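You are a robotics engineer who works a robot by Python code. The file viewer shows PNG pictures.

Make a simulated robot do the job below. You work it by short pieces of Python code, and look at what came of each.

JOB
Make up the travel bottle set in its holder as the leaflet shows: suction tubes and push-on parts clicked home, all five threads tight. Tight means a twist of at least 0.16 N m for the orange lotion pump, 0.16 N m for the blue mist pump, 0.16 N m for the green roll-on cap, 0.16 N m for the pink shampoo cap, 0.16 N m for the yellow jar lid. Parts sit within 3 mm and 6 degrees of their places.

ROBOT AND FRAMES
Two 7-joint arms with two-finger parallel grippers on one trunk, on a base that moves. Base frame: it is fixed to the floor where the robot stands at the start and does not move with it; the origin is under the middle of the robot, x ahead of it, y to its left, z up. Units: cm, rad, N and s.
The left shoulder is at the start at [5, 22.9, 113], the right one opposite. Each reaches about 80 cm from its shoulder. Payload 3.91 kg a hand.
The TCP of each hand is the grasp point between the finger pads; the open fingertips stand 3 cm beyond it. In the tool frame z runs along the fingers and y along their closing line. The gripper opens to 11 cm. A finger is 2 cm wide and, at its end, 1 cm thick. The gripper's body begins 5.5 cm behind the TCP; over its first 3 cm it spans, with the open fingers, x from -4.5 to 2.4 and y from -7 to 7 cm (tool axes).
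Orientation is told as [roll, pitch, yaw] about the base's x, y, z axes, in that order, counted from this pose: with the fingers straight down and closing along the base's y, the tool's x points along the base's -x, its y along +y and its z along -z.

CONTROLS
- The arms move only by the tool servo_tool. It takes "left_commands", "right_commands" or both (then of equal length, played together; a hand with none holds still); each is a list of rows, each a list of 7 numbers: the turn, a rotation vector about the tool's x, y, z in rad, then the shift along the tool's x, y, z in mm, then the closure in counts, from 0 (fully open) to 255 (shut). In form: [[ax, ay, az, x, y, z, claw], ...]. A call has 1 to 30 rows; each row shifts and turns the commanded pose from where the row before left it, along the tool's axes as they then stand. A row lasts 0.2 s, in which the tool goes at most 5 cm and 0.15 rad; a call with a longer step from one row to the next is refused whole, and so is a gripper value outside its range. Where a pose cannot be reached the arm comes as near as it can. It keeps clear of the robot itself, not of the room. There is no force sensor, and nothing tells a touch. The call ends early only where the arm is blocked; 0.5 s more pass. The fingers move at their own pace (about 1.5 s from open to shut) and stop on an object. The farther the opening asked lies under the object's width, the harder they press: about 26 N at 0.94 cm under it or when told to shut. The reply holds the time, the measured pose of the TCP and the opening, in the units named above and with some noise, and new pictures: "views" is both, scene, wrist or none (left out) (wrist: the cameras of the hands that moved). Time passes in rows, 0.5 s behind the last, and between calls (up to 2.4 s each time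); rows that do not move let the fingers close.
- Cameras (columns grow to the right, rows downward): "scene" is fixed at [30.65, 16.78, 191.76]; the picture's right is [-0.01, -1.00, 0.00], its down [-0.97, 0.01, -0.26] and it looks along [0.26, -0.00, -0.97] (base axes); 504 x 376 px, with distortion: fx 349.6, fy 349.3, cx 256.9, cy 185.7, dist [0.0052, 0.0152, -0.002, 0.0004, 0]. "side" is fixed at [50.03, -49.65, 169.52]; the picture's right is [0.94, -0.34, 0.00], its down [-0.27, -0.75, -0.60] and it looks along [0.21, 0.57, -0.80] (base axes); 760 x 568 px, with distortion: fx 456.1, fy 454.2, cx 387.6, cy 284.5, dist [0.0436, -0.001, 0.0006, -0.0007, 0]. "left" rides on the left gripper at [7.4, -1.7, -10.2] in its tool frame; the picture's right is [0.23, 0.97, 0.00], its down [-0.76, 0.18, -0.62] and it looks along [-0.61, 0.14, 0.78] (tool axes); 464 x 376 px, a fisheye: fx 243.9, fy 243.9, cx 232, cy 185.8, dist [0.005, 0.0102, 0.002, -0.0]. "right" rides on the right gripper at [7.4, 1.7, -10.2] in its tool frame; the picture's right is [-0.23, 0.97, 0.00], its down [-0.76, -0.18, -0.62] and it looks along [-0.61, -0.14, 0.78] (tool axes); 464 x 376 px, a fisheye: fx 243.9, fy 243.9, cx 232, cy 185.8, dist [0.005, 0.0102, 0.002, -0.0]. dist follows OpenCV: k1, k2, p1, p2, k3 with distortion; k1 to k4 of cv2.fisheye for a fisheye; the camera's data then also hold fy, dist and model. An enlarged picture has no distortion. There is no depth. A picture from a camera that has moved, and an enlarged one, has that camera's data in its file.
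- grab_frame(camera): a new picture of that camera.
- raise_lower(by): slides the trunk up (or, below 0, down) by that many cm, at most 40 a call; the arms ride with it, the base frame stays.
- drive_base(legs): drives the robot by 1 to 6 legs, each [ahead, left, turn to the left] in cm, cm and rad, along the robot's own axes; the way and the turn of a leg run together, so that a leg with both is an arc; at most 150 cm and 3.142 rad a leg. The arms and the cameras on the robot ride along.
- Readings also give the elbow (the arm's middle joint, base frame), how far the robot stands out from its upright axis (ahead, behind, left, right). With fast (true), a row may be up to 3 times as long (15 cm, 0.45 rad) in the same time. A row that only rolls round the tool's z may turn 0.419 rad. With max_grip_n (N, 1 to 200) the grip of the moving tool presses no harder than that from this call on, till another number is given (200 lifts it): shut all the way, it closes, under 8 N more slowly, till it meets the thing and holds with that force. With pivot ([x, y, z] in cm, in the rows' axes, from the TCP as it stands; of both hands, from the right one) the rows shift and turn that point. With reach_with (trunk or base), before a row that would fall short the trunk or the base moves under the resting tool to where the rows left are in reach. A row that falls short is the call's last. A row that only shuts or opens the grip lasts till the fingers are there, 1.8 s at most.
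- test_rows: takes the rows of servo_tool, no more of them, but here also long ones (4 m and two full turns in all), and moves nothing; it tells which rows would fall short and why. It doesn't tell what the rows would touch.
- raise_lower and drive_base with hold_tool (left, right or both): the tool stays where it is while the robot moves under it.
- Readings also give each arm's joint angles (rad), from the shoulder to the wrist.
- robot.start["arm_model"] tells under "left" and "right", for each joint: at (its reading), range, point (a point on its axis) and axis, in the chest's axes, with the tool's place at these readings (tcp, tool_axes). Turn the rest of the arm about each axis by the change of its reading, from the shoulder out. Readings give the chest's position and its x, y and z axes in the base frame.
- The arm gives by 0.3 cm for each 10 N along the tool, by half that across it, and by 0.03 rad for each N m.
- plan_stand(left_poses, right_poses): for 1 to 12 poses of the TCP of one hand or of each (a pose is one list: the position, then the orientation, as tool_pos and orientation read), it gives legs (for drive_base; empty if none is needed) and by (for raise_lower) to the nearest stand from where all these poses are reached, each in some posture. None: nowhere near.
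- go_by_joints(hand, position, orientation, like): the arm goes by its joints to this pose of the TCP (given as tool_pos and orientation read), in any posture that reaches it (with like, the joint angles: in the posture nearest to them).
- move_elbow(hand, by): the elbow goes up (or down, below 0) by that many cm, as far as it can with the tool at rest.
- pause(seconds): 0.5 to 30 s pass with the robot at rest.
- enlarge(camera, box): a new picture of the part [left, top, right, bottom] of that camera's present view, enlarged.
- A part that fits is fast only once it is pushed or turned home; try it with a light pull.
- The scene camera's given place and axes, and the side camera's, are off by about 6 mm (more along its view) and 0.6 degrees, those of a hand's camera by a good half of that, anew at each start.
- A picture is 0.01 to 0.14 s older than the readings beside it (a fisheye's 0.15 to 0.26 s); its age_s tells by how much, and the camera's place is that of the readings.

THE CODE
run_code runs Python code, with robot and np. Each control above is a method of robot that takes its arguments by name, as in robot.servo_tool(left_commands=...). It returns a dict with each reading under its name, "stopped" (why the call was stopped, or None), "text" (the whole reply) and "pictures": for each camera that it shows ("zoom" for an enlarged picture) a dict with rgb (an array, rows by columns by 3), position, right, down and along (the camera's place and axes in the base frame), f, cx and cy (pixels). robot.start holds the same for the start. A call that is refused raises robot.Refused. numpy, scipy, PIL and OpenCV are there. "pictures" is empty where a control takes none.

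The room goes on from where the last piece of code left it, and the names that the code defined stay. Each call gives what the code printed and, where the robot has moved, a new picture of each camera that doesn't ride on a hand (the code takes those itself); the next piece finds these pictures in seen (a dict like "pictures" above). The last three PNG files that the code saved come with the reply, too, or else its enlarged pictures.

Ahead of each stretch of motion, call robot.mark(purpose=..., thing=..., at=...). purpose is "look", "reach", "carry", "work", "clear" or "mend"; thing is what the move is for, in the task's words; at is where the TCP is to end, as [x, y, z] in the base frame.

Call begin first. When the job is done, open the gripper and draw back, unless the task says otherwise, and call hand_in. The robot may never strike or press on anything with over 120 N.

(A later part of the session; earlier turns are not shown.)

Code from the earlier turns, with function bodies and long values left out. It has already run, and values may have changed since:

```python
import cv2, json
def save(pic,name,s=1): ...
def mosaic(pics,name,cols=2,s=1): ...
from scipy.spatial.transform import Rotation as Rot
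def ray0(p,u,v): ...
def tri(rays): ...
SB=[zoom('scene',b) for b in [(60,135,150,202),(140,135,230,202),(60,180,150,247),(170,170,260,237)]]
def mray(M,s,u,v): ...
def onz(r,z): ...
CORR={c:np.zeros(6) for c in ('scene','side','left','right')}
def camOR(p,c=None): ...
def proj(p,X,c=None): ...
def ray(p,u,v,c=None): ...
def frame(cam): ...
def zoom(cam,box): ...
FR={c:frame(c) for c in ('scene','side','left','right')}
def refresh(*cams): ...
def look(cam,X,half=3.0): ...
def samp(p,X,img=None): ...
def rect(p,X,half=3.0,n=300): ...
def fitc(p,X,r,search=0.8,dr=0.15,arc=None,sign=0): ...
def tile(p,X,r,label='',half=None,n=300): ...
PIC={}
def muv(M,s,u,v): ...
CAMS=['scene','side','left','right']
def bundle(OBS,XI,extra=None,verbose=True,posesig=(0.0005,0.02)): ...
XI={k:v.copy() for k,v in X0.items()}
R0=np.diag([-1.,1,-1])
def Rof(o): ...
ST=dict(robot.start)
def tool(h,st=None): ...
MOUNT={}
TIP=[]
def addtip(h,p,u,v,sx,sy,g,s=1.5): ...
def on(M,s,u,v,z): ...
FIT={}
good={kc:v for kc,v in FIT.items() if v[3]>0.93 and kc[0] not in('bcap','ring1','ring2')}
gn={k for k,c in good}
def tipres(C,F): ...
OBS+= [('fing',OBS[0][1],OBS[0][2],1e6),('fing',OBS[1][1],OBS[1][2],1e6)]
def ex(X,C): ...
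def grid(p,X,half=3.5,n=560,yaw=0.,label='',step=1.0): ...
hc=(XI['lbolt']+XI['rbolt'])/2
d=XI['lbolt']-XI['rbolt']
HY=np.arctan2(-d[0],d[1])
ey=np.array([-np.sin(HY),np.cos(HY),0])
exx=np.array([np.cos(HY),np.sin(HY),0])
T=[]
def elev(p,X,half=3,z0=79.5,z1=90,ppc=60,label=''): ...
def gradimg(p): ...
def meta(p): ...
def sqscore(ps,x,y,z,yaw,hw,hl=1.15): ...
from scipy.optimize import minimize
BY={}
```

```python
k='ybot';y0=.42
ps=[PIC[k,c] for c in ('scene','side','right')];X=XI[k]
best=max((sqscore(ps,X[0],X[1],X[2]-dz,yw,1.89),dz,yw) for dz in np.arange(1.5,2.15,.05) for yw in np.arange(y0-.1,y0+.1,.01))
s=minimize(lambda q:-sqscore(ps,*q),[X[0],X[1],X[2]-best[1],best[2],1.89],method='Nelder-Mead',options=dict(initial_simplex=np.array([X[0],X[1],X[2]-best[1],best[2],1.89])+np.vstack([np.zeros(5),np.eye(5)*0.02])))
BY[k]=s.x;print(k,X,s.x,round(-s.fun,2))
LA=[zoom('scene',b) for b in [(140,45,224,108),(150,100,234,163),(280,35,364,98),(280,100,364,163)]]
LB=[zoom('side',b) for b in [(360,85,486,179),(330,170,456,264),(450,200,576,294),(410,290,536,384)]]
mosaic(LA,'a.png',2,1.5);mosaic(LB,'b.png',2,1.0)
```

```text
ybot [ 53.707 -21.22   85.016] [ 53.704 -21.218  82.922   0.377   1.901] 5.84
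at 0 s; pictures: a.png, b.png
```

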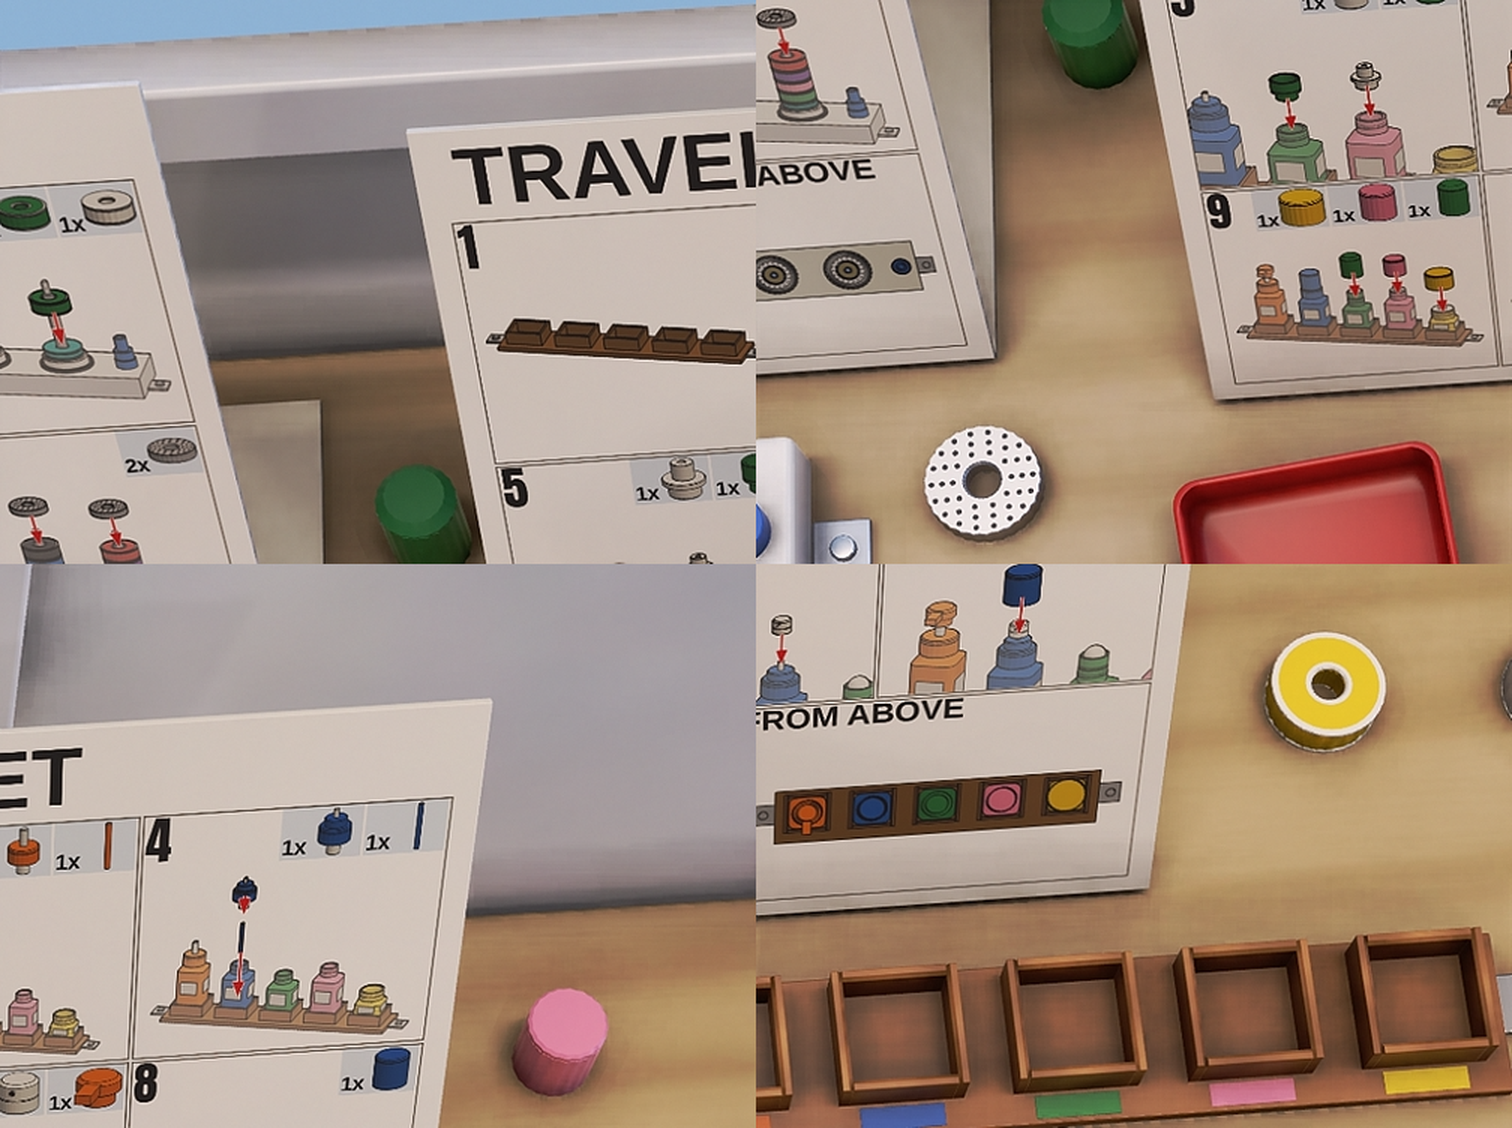

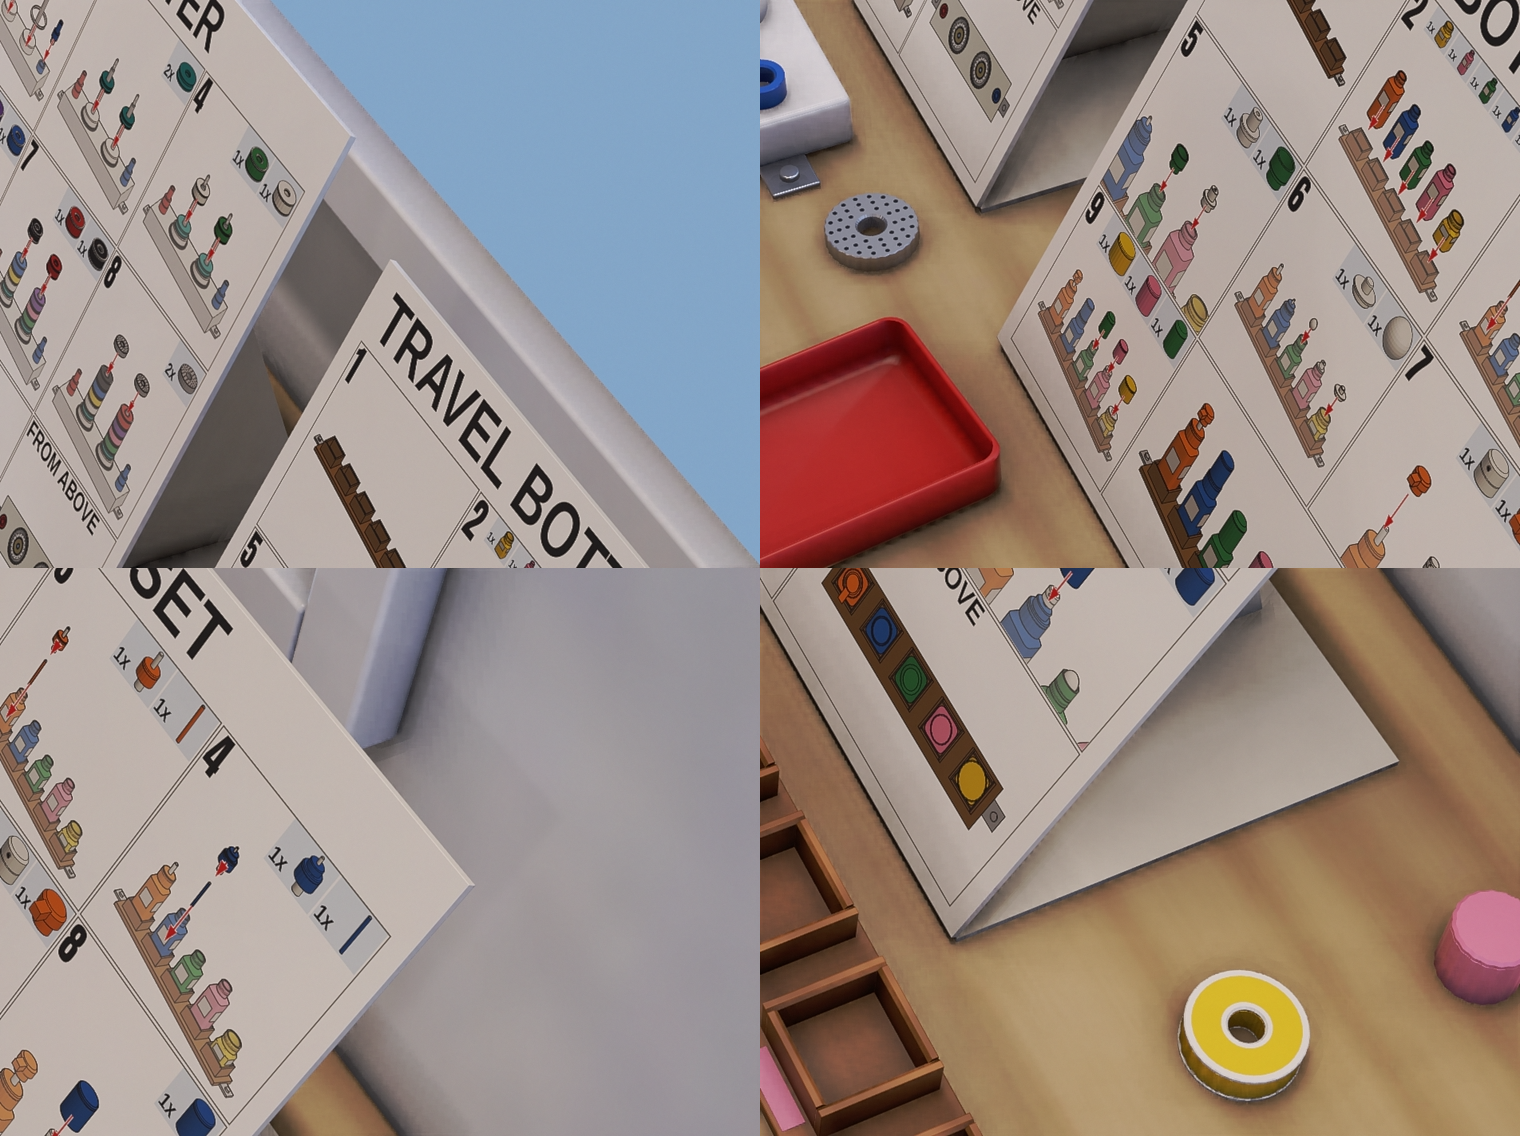

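```python
def mr(M,s,u,v):
    p,uv=muv(M,s,u,v);return ray(p,*uv)
def toH(X): d=np.array(X)-hc;return np.array([d@exx,d@ey,X[2]])
def fromH(a,b,z): X=hc+a*exx+b*ey;X[2]=z;return X
LF={}
for k,a,b in [('F_tr',(139,83),(353,138)),('T_tl',(407,131),(391,261)),('F_br',(994,358),(980,208)),('T_bl',(1216,399),(1000,341)),('T_tr',(491,700),(473,885)),('T_br',(1148,888),(955,937))]:
    X,e=tri([mr(LA,1.5,*a),mr(LB,1.0,*b)]);LF[k]=X;print(k,X,toH(X),np.round(e,2))
for k,X in [('F base back',onz(mr(LA,1.5,321,400),80.1)),('T base back',onz(mr(LB,1,1398,762),80.1)),('table back',onz(mr(LA,1.5,330,353),79.9)),('gcap top',onz(mr(LA,1.5,416,497),83.6)),('pcap',XI['pcap'])]: print(k,X,toH(X))
XI['gcap']=onz(mr(LA,1.5,416,497),83.6)
p=look('scene',XI['gcap'],4);PIC['gcap','scene']=p
mosaic([grid(p,XI['gcap'],3,361),grid(p,[*onz(mr(LA,1.5,424,535),79.9)],3,361),elev(p,XI['gcap'],3,76,88,30)],'a.png',3)
for k in ('opump','otube','bpump','btube','ghous','insert','ball','disc','button','bcap','ylid','obot','bell','rod1','rod2'): print(k,toH(XI[k]))
```

```text
F_tr [ 91.003  43.717 106.258] [ 22.93   46.383 106.258] [0.01 0.01]
T_tl [ 89.161  35.289 106.352] [ 20.529  38.098 106.352] [0.02 0.02]
F_br [76.151 42.794 80.201] [ 8.05  46.456 80.201] [0.06 0.06]
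T_bl [74.354 34.294 80.208] [ 5.688 38.095 80.208] [0. 0.]
T_tr [ 92.027  -6.477 106.311] [ 20.595  -3.767 106.311] [0.02 0.02]
T_br [77.091 -7.466 80.371] [ 5.627 -3.755 80.371] [0.06 0.06]
F base back [95.217 43.956 80.1  ] [27.151 46.34  80.1  ]
T base back [96.151 -6.169 80.1  ] [24.731 -3.735 80.1  ]
table back [97.417 43.75  79.9  ] [29.332 45.988 79.9  ]
gcap top [89.043 39.292 83.6  ] [20.679 42.1   83.6  ]
pcap [ 94.541 -14.805  82.791] [ 22.547 -12.244  82.791]
opump [-12.499  12.512  86.19 ]
otube [-12.486   8.001  85.946]
bpump [-12.49    3.511  86.013]
btube [-12.47   -0.957  85.091]
ghous [-12.507  -4.966  83.89 ]
insert [-12.482  -8.958  83.945]
ball [-12.495 -12.792  83.392]
disc [-7.032 22.76  81.33 ]
button [ -2.136 -26.993  81.067]
bcap [-16.466  27.33   82.869]
ylid [-18.194  55.343  82.522]
obot [-7.223 69.264 88.88 ]
bell [-9.06  47.519 92.76 ]
rod1 [ 0.748 71.633 93.518]
rod2 [ 0.767 62.19  93.518]
at 0 s; pictures: a.png
```

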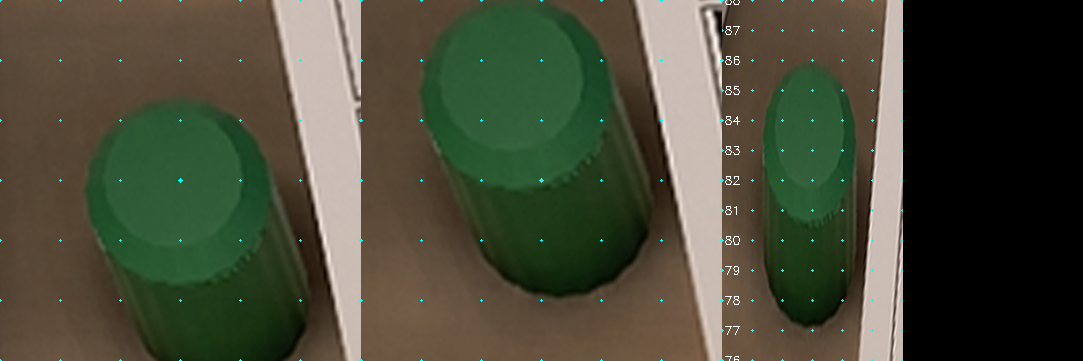

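```python
AM=robot.start['arm_model']
def fk(h,q,all=False):
    m=AM[h];T=np.eye(4);pts_=[]
    for a,p,ax,qi in zip(m['at'],m['point'],m['axis'],q):
        pts_.append(T[:3,:3]@p+T[:3,3]);ax=np.array(ax)/np.linalg.norm(ax);R=Rot.from_rotvec(ax*(qi-a)).as_matrix();M=np.eye(4);M[:3,:3]=R;M[:3,3]=p-R@p;T=T@M
    P=T[:3,:3]@m['tcp']+T[:3,3];R=T[:3,:3]@np.array(m['tool_axes']).T
    return (P,R,pts_) if all else (P,R)
def Ry(yaw,pitch=0,roll=0): return Rof([roll,pitch,yaw])
def rows_between(P0,Ra,P1,Rb,claw,n=1):
    out=[];rv=Rot.from_matrix(Ra.T@Rb).as_rotvec()/n;R=Ra.copy()
    for i in range(n):
        out.append([*rv,*(R.T@(P1-P0)/n*10),claw]);R=R@Rot.from_rotvec(rv).as_matrix()
    return [[float(x) for x in r] for r in out]
def tryit(h,X,yaw,base=(0,0,0),pitch=0):
    P,R=tool(h);X=np.array(X,float)-base
    r=robot.test_rows(**{h+'_commands':rows_between(P,R,X,Ry(yaw,pitch),0,4)});return r['text'].replace('\n',' | ')
for base in ((22,0,0),(26,0,0),(26,4,0)):
    print(base)
    for X in ([70.3,9.1,100],[70.3,9.1,88],[51.2,1.2,86],[53.6,-30,86],[70.9,-31,83],[72,-17,86]): print(' R',X,tryit('right',X,HY,base)[:230])
    for X in ([59.4,64.5,87],[70.3,9.1,88],[46.3,59,83],[72,-17,86]): print(' L',X,tryit('left',X,HY,base)[:230])
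```

```text
(22, 0, 0)
 R [70.3, 9.1, 100] every row is in reach
 R [70.3, 9.1, 88] every row is in reach
 R [51.2, 1.2, 86] every row is in reach
 R [53.6, -30, 86] every row is in reach
 R [70.9, -31, 83] every row is in reach
 R [72, -17, 86] every row is in reach
 L [59.4, 64.5, 87] left hand would fall short: row 3, 4 (row 3: joint 7 at its end (1 is at the shoulder); short by 3.0 cm and 0.0 rad; another posture of the arm reaches the last pose; with reach_with the robot looks for a place from which the rows
 L [70.3, 9.1, 88] every row is in reach
 L [46.3, 59, 83] left hand would fall short: row 4 (row 4: joint 7 at its end (1 is at the shoulder); short by 8.6 cm and 0.017 rad; another posture of the arm reaches the last pose; with reach_with the robot looks for a place from which the rows 
 L [72, -17, 86] left hand would fall short: row 4 (row 4: the arm would meet the other arm; short by 3.9 cm and 0.0 rad; no clear posture reaches the last pose from here; it does with the base 0.0 cm ahead and -10.0 to the left; it does with the 
(26, 0, 0)
 R [70.3, 9.1, 100] every row is in reach
 R [70.3, 9.1, 88] every row is in reach
 R [51.2, 1.2, 86] every row is in reach
 R [53.6, -30, 86] every row is in reach
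 R [70.9, -31, 83] every row is in reach
 R [72, -17, 86] every row is in reach
 L [59.4, 64.5, 87] left hand would fall short: row 3, 4 (row 3: joint 7 at its end (1 is at the shoulder); short by 2.6 cm and 0.0 rad; another posture of the arm reaches the last pose; with reach_with the robot looks for a place from which the rows
 L [70.3, 9.1, 88] every row is in reach
 L [46.3, 59, 83] left hand would fall short: row 4 (row 4: joint 7 at its end (1 is at the shoulder); short by 9.9 cm and 0.017 rad; another posture of the arm reaches the last pose; with reach_with the robot looks for a place from which the rows 
 L [72, -17, 86] left hand would fall short: row 4 (row 4: the arm would meet the other arm; short by 9.8 cm and 0.017 rad; the last pose is in reach with the trunk moved by 5.0 cm; with reach_with the robot looks for a place from which the rows a
(26, 4, 0)
 R [70.3, 9.1, 100] every row is in reach
 R [70.3, 9.1, 88] every row is in reach
 R [51.2, 1.2, 86] every row is in reach
 R [53.6, -30, 86] every row is in reach
 R [70.9, -31, 83] every row is in reach
 R [72, -17, 86] every row is in reach
 L [59.4, 64.5, 87] left hand would fall short: row 4 (row 4: joint 7 at its end (1 is at the shoulder); short by 8.8 cm and 0.017 rad; another posture of the arm reaches the last pose; with reach_with the robot looks for a place from which the rows 
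 L [70.3, 9.1, 88] every row is in reach
 L [46.3, 59, 83] left hand would fall short: row 4 (row 4: joint 7 at its end (1 is at the shoulder); short by 4.3 cm and 0.0 rad; another posture of the arm reaches the last pose; with reach_with the robot looks for a place from which the rows ar
 L [72, -17, 86] left hand would fall short: row 3, 4 (row 3: the arm would meet the other arm; short by 0.6 cm and 0.0 rad; no clear posture reaches the last pose from here; it does with the base 7.1 cm ahead and -7.1 to the left and the trunk mo
at 0 s; pictures: scene, side
```

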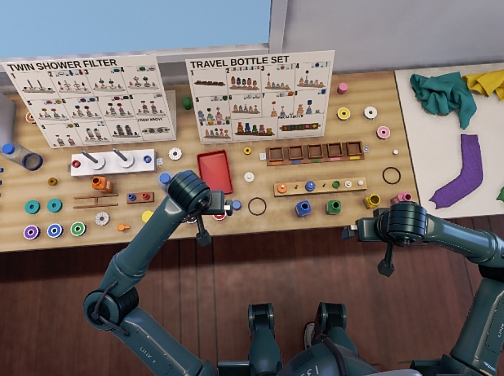

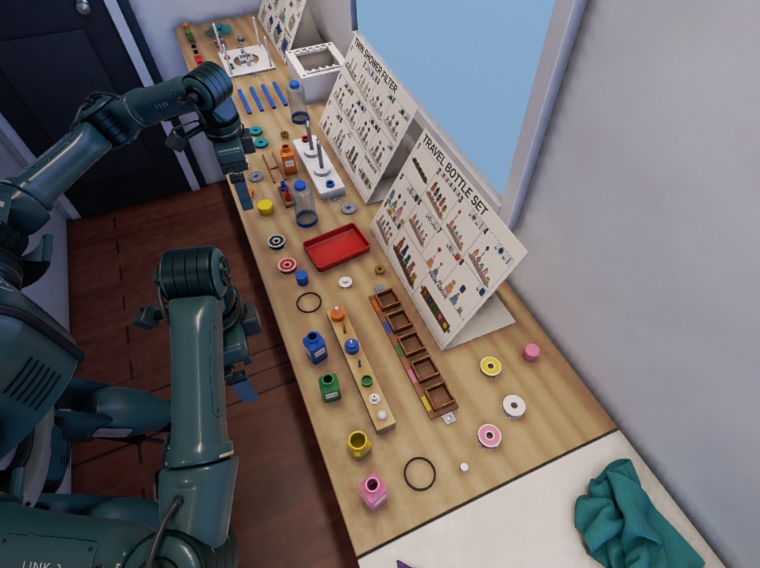

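```python
XI['head']=on(SB,1.8,612,1154,81.6)
T=[]
for k,c in (('opump','left'),('otube','left'),('bpump','left'),('btube','left'),('ghous','left'),('insert','left'),('ball','left'),('disc','right')):
    X=XI[k].copy();p=look(c,X-[0,0,1.5],3);PIC[k,c]=p;T.append(elev(p,X,2.2,79,88,50,k+c))
for k,c in (('opump','side'),('otube','side'),('bpump','right'),('btube','right'),('ghous','right'),('insert','right'),('button','right'),('disc','side')):
    X=XI[k].copy();p=look(c,X-[0,0,1.5],3);PIC[k,c]=p;T.append(elev(p,X,2.2,79,88,50,k+c))
mosaic(T,'a.png',8)
T=[]
for k,c in (('bcap','right'),('bcap','side'),('ylid','side'),('ylid','left'),('head','left'),('pcap','side')):
    X=XI[k].copy();p=look(c,X-[0,0,1],3);PIC[k,c]=p;T.append(elev(p,X,3,76,86,50,k+c))
mosaic(T,'b.png',6)
mosaic([zoom('scene',b) for b in [(268,68,310,99),(296,64,338,95),(190,92,232,123),(262,90,304,121)]],'c.png',2,1.5)
```

```text
at 0 s; pictures: a.png, b.png, c.png
```

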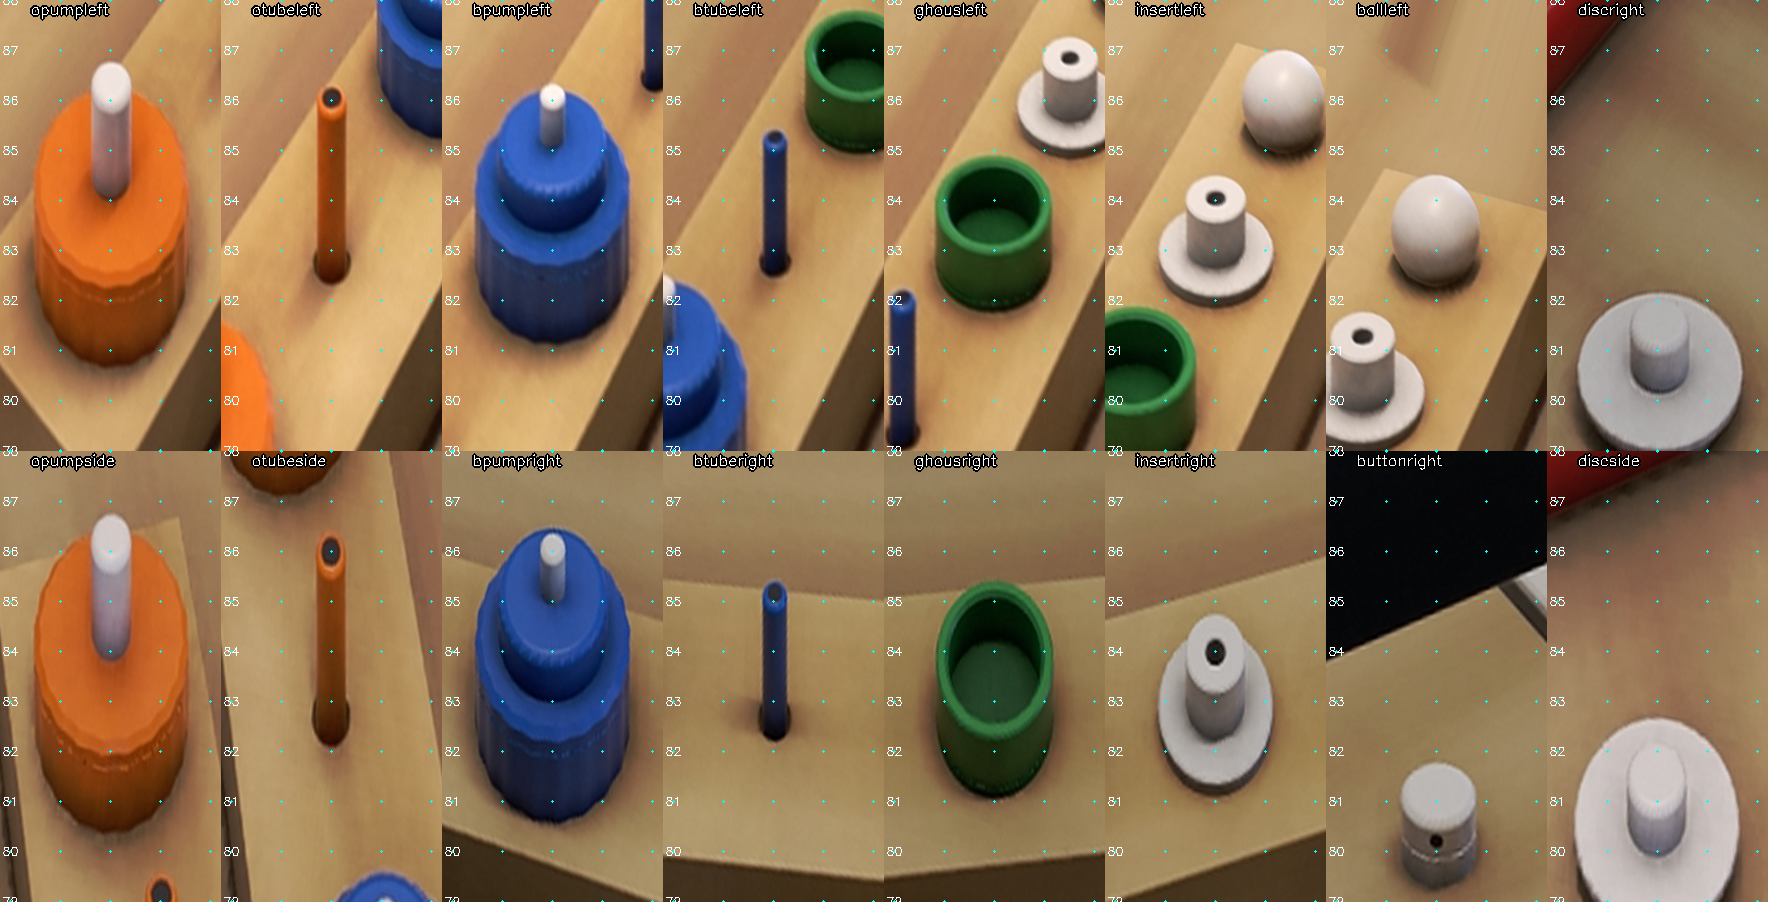

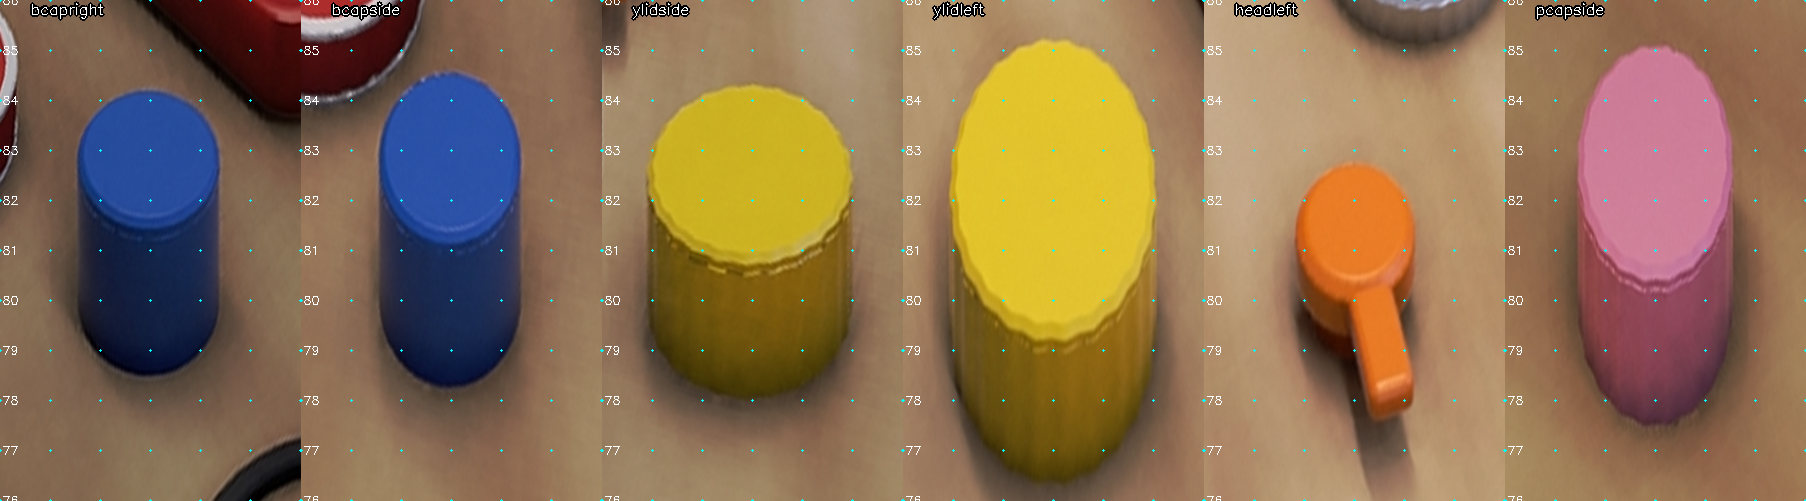

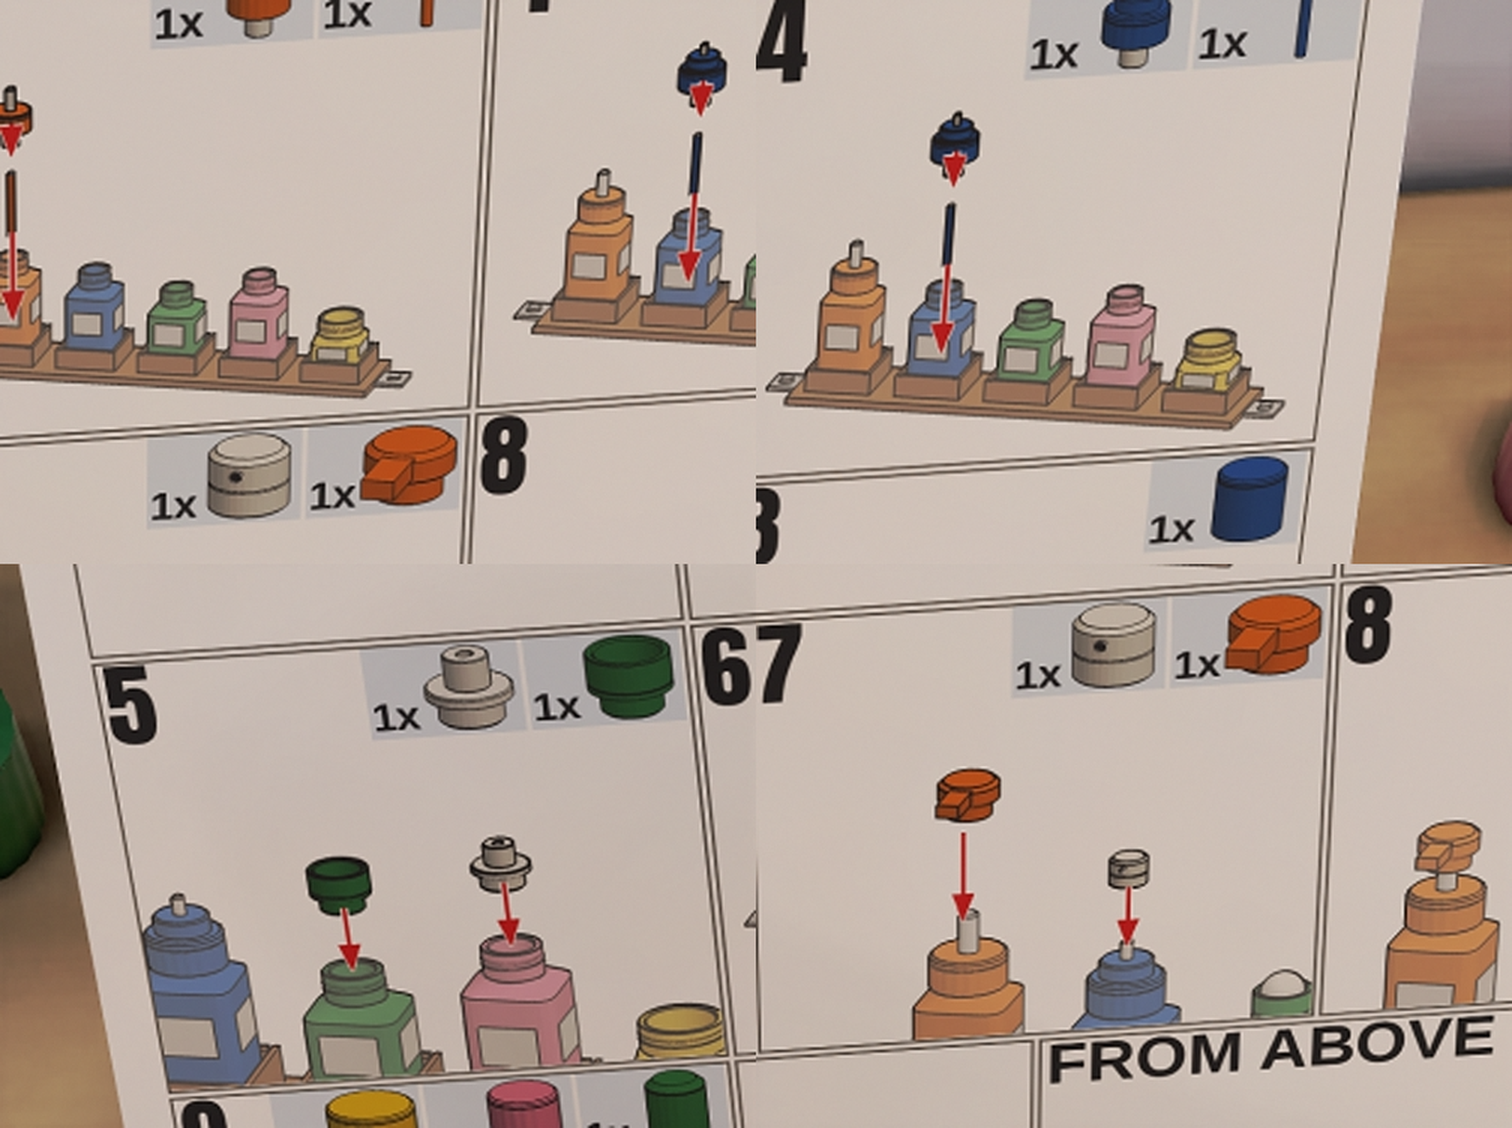

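```python
import pickle
LOG=[]
def upd(r):
    for k,v in r.items():
        if k not in('pictures','text'): ST[k]=v
    LOG.append({k:v for k,v in r.items() if k!='pictures'})
    if r.get('stopped'): print('STOPPED',r['stopped'])
robot.mark(purpose='reach',thing='bottles and holder',at=[66,-11.5,109.4])
r=robot.drive_base(legs=[[26,0,0]]);upd(r);print(r['text'])
refresh('left','right')
def camtool(h):
    o,Rc=camOR(FR[h],np.zeros(6));t,Rm=MOUNT[h];R=Rc@Rm.T;return o-R@t,R
def eul(R): return Rot.from_matrix(R@R0).as_euler('xyz')
def jtool(h):
    P,R=fk(h,ST[h+'_joint angles']);A=np.array(ST['chest axes']).T;return A@P+ST['chest position'],A@R
for h in ('left','right'):
    for nm,(P,R) in (('read',tool(h)),('cam',camtool(h)),('fk',jtool(h))): print(h,nm,P,eul(R).round(4)*1000)
mosaic([FR['left'],FR['right']],'a.png',2,2)
```

```text
time: 2.1
left_tool_pos: [71.93, 28.71, 109.23]
left_orientation: [0.0, 0.001, 0.003]
left_opening: 11.01
left_joint angles: [1.655, 0.906, -1.192, 1.648, -1.477, 2.011, -2.368]
left_elbow: [51.3, 46.42, 115.82]
right_tool_pos: [65.96, -11.41, 109.44]
right_orientation: [0.0, 0.0, 0.004]
right_opening: 10.99
right_joint angles: [1.623, 0.543, -1.126, 1.848, -1.384, 2.011, -1.785]
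right_elbow: [58.2, -37.32, 115.2]
trunk travel left (down, up): [-35.0, 15.3]
robot x, y, heading: [25.81, -0.2, 0.003]
stands out: [51.1, 29.5, 53.2, 44.1]
chest position: [25.83, 0.01, 113.0]
chest axes: [[1.0, 0.003, -0.0005], [-0.003, 1.0, 0.0], [0.0005, 0.0, 1.0]]
left read [ 71.93  28.71 109.23] [0. 1. 3.]
left cam [ 71.926  28.735 109.354] [0.4 0.9 2.8]
left fk [ 71.949  28.842 109.358] [1.2 1.5 3.9]
right read [ 65.96 -11.41 109.44] [0. 0. 4.]
right cam [ 65.789 -11.231 109.282] [-0.9  2.6  3.8]
right fk [ 65.888 -11.303 109.344] [-1.6  1.8  3.4]
at 2 s; pictures: scene, side, a.png
```

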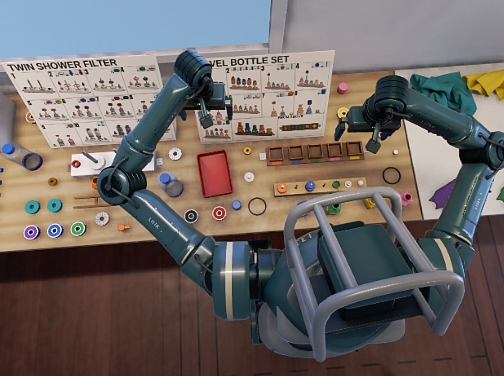

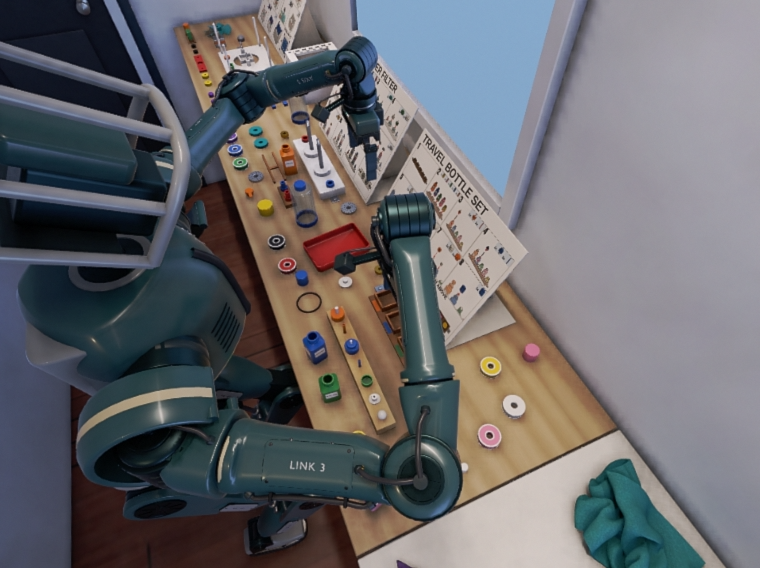

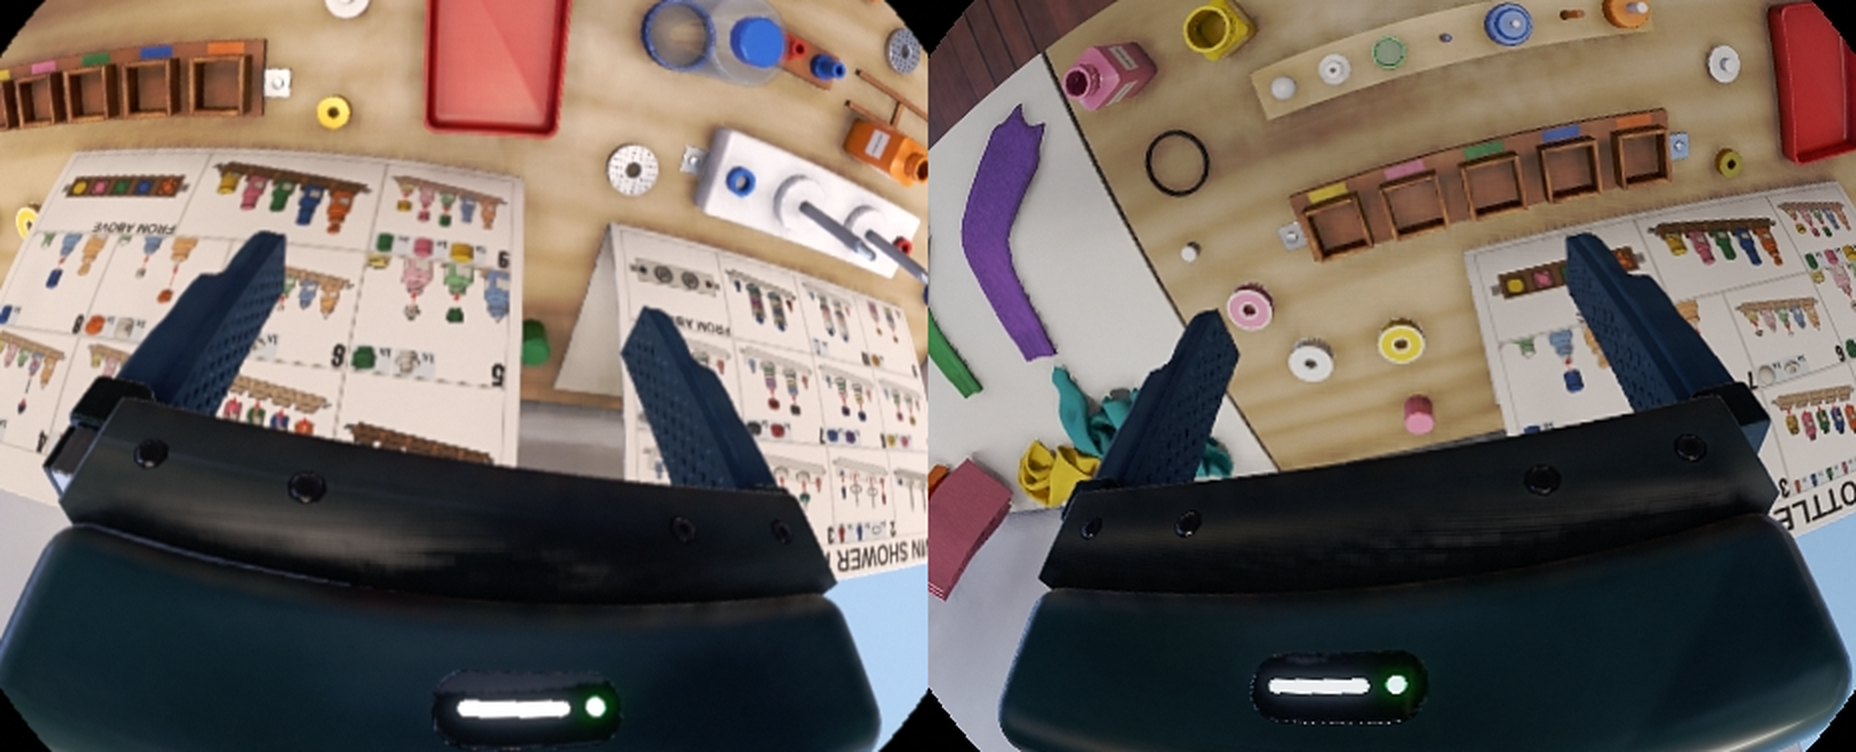

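```python
def fitr(p,X,yaw,ha,hb,search=0.3,free=0.12,inset=0.8):
    "level rectangle; returns centre, sizes, inlier share"
    ea=np.array([np.cos(yaw),np.sin(yaw),0]);eb=np.array([-np.sin(yaw),np.cos(yaw),0]);G=gradimg(p);off=np.arange(-search-free,search+free,0.008)
    out=[];inl=[];X=np.array(X,float)
    for it in range(2):
      out=[];inl=[]
      for n,e,h,l in((ea,eb,ha,hb),(eb,ea,hb,ha)):
        t=np.linspace(-l*inset,l*inset,25);pr=[]
        for s in(1,-1):
            Q=X+n*(s*h+off)[:,None,None]+e*t[None,:,None]
            pr.append(np.linalg.norm(samp(p,Q+n*.02,G)-samp(p,Q-n*.02,G),axis=-1))
        a,b=np.sqrt(pr[0]).mean(1),np.sqrt(pr[1]).mean(1);S=a[:,None]+b[None,:];S[np.abs(off[:,None]-off[None,:])>2*free]=0;i,j=np.unravel_index(S.argmax(),S.shape);pos=[]
        for g,k in((pr[0],i),(pr[1],j)):
            lo=max(0,k-9);w=g[lo:k+10];kk=w.argmax(0)+lo;m=np.median(off[kk]);ok=np.abs(off[kk]-m)<0.03;pos.append(off[kk][ok].mean());inl.append(ok.mean())
        out.append(((pos[0]+pos[1])/2,h+(pos[0]-pos[1])/2))
      X=X+ea*out[0][0]+eb*out[1][0]
    return X,(out[0][1],out[1][1]),min(inl)
CIRC={k:1.935 for k in('redf','blackf','yfil','pinkf','greenf','bluef','purf')};CIRC.update(bbot=.9,gbot=.9,pbot=.9,obot=.9,ybot=1.4,ghous=.94,insert=.18,gdisc2=.62,wfil=.62)
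RECT={}
for i in range(5):
    XI['lab%d'%i]=fromH(-2.98,(2-i)*6.59,80.5);RECT['lab%d'%i]=(0.45,1.56)
    XI['soc%d'%i]=fromH(0,(2-i)*6.59,82.3);RECT['soc%d'%i]=(2.35,2.35)
def observe(cam,names,search=0.3,show=True,sig=0.015,add=True,thr=0.9):
    T=[];out={}
    for k in names:
        X=XI[k];p=look(cam,X,(CIRC[k] if k in CIRC else RECT[k][1])+0.9)
        if p is None: continue
        if k in CIRC:
            Y,rr,inl,_=fitc(p,X,CIRC[k],search,0.05);I=tile(p,Y,rr,'%s %s %.2f %.2f'%(k,cam[:2],rr,inl),None,200)
        else:
            Y,(a,b),inl=fitr(p,X,HY,*RECT[k],search,0.06);h=b+0.7;I=grid(p,Y,h,200,HY,'%s %s %.2f %.2f %.2f'%(k,cam[:2],a,b,inl),9)
            for sa in(1,-1):
                for sb in(1,-1): cv2.circle(I,(int(round(99.5+sb*b/h*99.5)),int(round(99.5+sa*a/h*99.5))),2,(0,255,255),-1)
        T.append(I)
        if inl>thr:
            out[k]=(k,meta(p),proj(p,Y),sig)
    if add: OBS.extend(out.values())
    return T if add else (T,out)
n0=len(OBS)
OBS=[o for o in OBS if o[0] not in('insert','gdisc2','wfil')]
labs=['lab%d'%i for i in range(5)];socs=['soc%d'%i for i in range(5)]
T=observe('scene',labs+socs+['insert','gdisc2','wfil'])+observe('side',['lab0','lab1','insert','gdisc2','wfil'])+observe('left',labs[:4]+socs[:3]+['gdisc2','obot'])+observe('right',labs+socs+['pinkf','yfil','wfil','pbot','ybot','ghous','insert'])
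mosaic(T,'a.png',9)
```

```text
at 2 s; pictures: a.png
```

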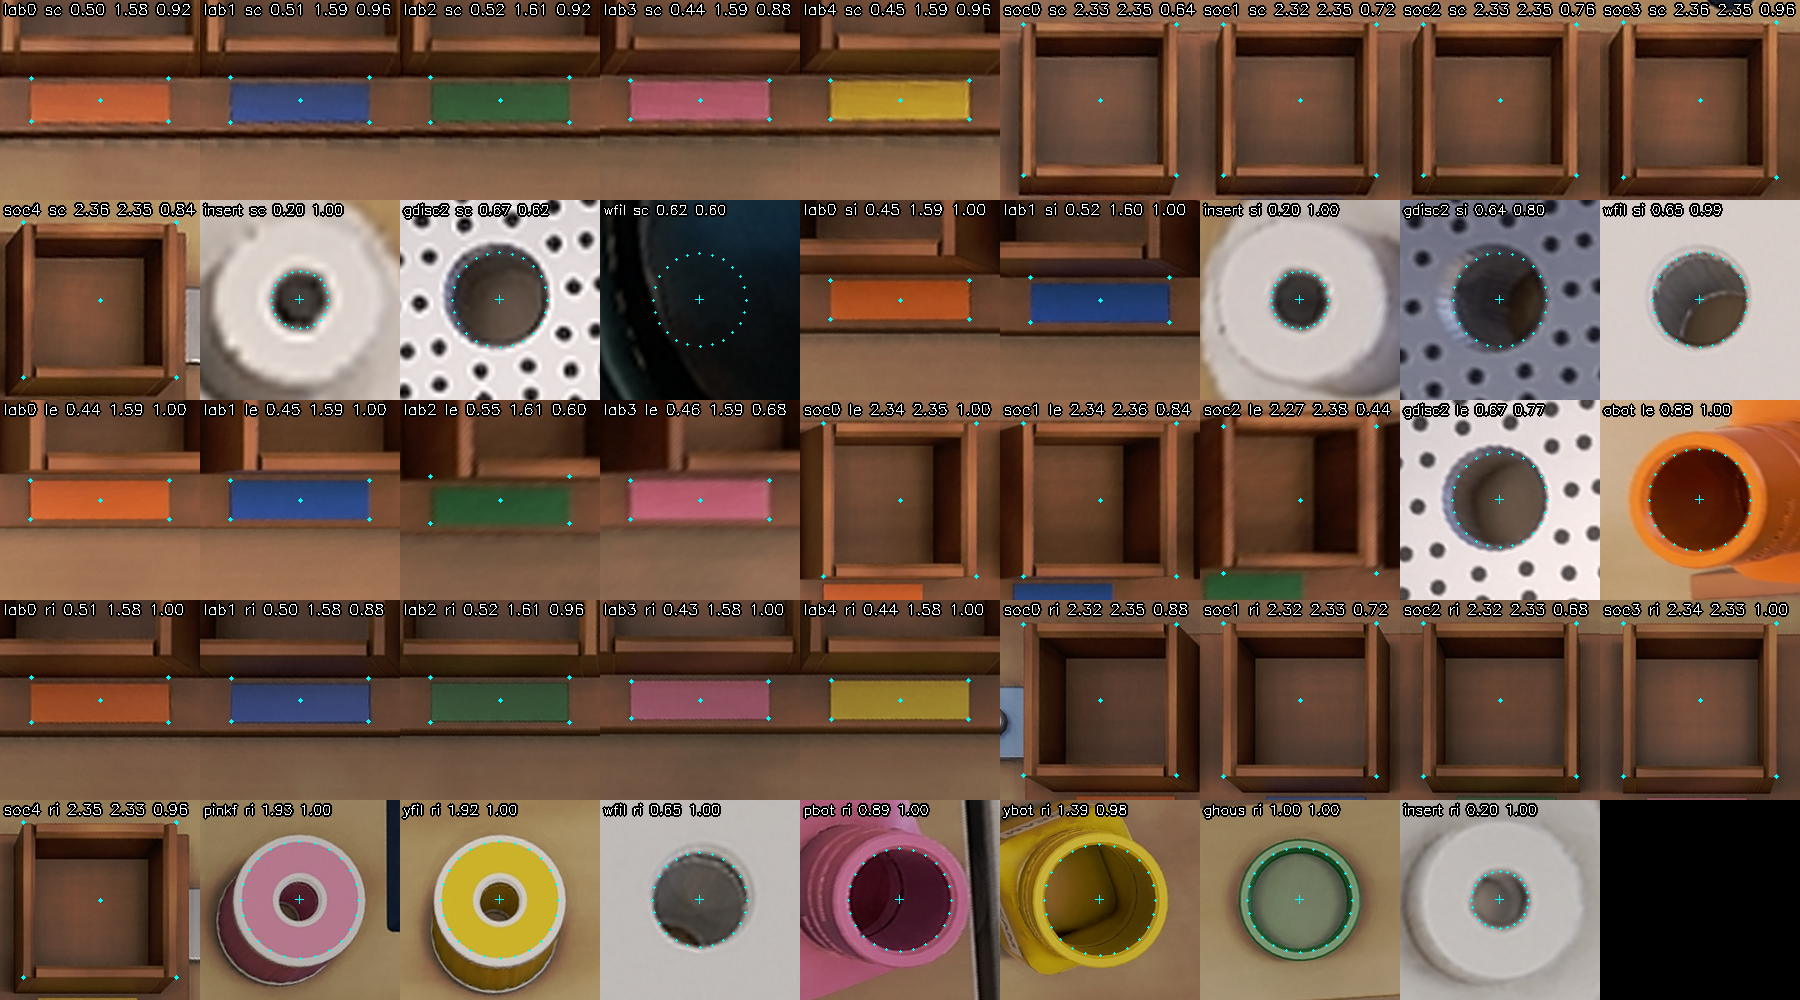

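```python
OBS=[o for o in OBS if not(o[0][:3] in('lab','soc') or o[0]=='wfil')]
for k in labs: RECT[k]=(0.445,1.587)
for k in socs: RECT[k]=(2.34,2.345)
def observe(cam,names,search=0.3,sig=0.015,add=True,thr=0.9):
    T=[];out={}
    for k in names:
        X=XI[k];p=look(cam,X,(CIRC[k] if k in CIRC else RECT[k][1])+0.9)
        if p is None: continue
        if k in CIRC:
            Y,rr,inl,_=fitc(p,X,CIRC[k],search,0.05);I=tile(p,Y,rr,'%s %s %.2f %.2f'%(k,cam[:2],rr,inl),None,200);ok=inl>thr
        else:
            Y,(a,b),inl=fitr(p,X,HY,*RECT[k],search,0.015);h=b+0.7;ok=inl>(0.6 if k[:3]=='soc' else 0.85) and abs(a-RECT[k][0])<0.03 and abs(b-RECT[k][1])<0.03
            I=grid(p,Y,h,200,HY,'%s %s %.2f %.2f %.2f'%(k,cam[:2],a,b,inl),9)
            for sa in(1,-1):
                for sb in(1,-1): cv2.circle(I,(int(round(99.5+sb*b/h*99.5)),int(round(99.5+sa*a/h*99.5))),2,(0,255,255),-1)
        if ok: out[k]=(k,meta(p),proj(p,Y),sig*(2 if k[:3]=='soc' else 1))
        else: cv2.line(I,(0,199),(199,20),(255,0,0),1)
        T.append(I)
    if add: OBS.extend(out.values())
    return T if add else (T,out)
T=observe('scene',labs+socs)+observe('side',['lab0','lab1'])+observe('left',labs[:4]+socs[:2])+observe('right',labs+socs)
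mosaic(T,'a.png',9)
def ex(X,C):
    o=[(X[a][2]-X[b][2])/0.01 for a,b in [('ring1','ring2'),('lbolt','rbolt'),('redf','blackf'),('redf','yfil'),('redf','pinkf'),('redf','greenf'),('redf','bluef'),('redf','purf'),('lab0','lab4'),('soc0','soc4'),('rod1','rod2')] if a in X and b in X]
    d=(X['lab4']-X['lab0'])/4
    for i in range(1,4): o+=list((X['lab%d'%i]-X['lab0']-i*d)/0.003)
    for i in range(1,5): o+=list((X['soc%d'%i]-X['soc0']-i*d)/0.003)
    o.append((X['soc0']-X['lab0'])@d/6.6/0.005)
    return o+list(tipres(C,X['fing'])/0.02)+list((X['fing']-[1,0,3])/[0.1,0.08,0.05])
Q=bundle(OBS,XI,ex,2,posesig=(0.001,0.06))
for k,v in Q.items(): print(k,v*[1000,1000,1000,1,1,1])
```

```text
Traceback (most recent call last):
  File "code22", line 31, in <module>
    Q=bundle(OBS,XI,ex,2,posesig=(0.001,0.06))
  File "code10", line 44, in bundle
    s=least_squares(f,z0,x_scale='jac');C,X,Q=un(s.x);r=np.linalg.norm(rs(s.x),axis=1)
  File "code10", line 41, in f
    if extra: out.append(np.array(extra(dict(zip(names,X)),dict(zip(CAMS,C)))).ravel())
                                  ~~~~~^^^^^^^^^^^^^^^^^^^^^^^^^^^^^^^^^^^^^^
  File "code22", line 27, in ex
    for i in range(1,4): o+=list((X['lab%d'%i]-X['lab0']-i*d)/0.003)
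                                  ~^^^^^^^^^^^
KeyError: 'lab2'
at 2 s; pictures: a.png
```

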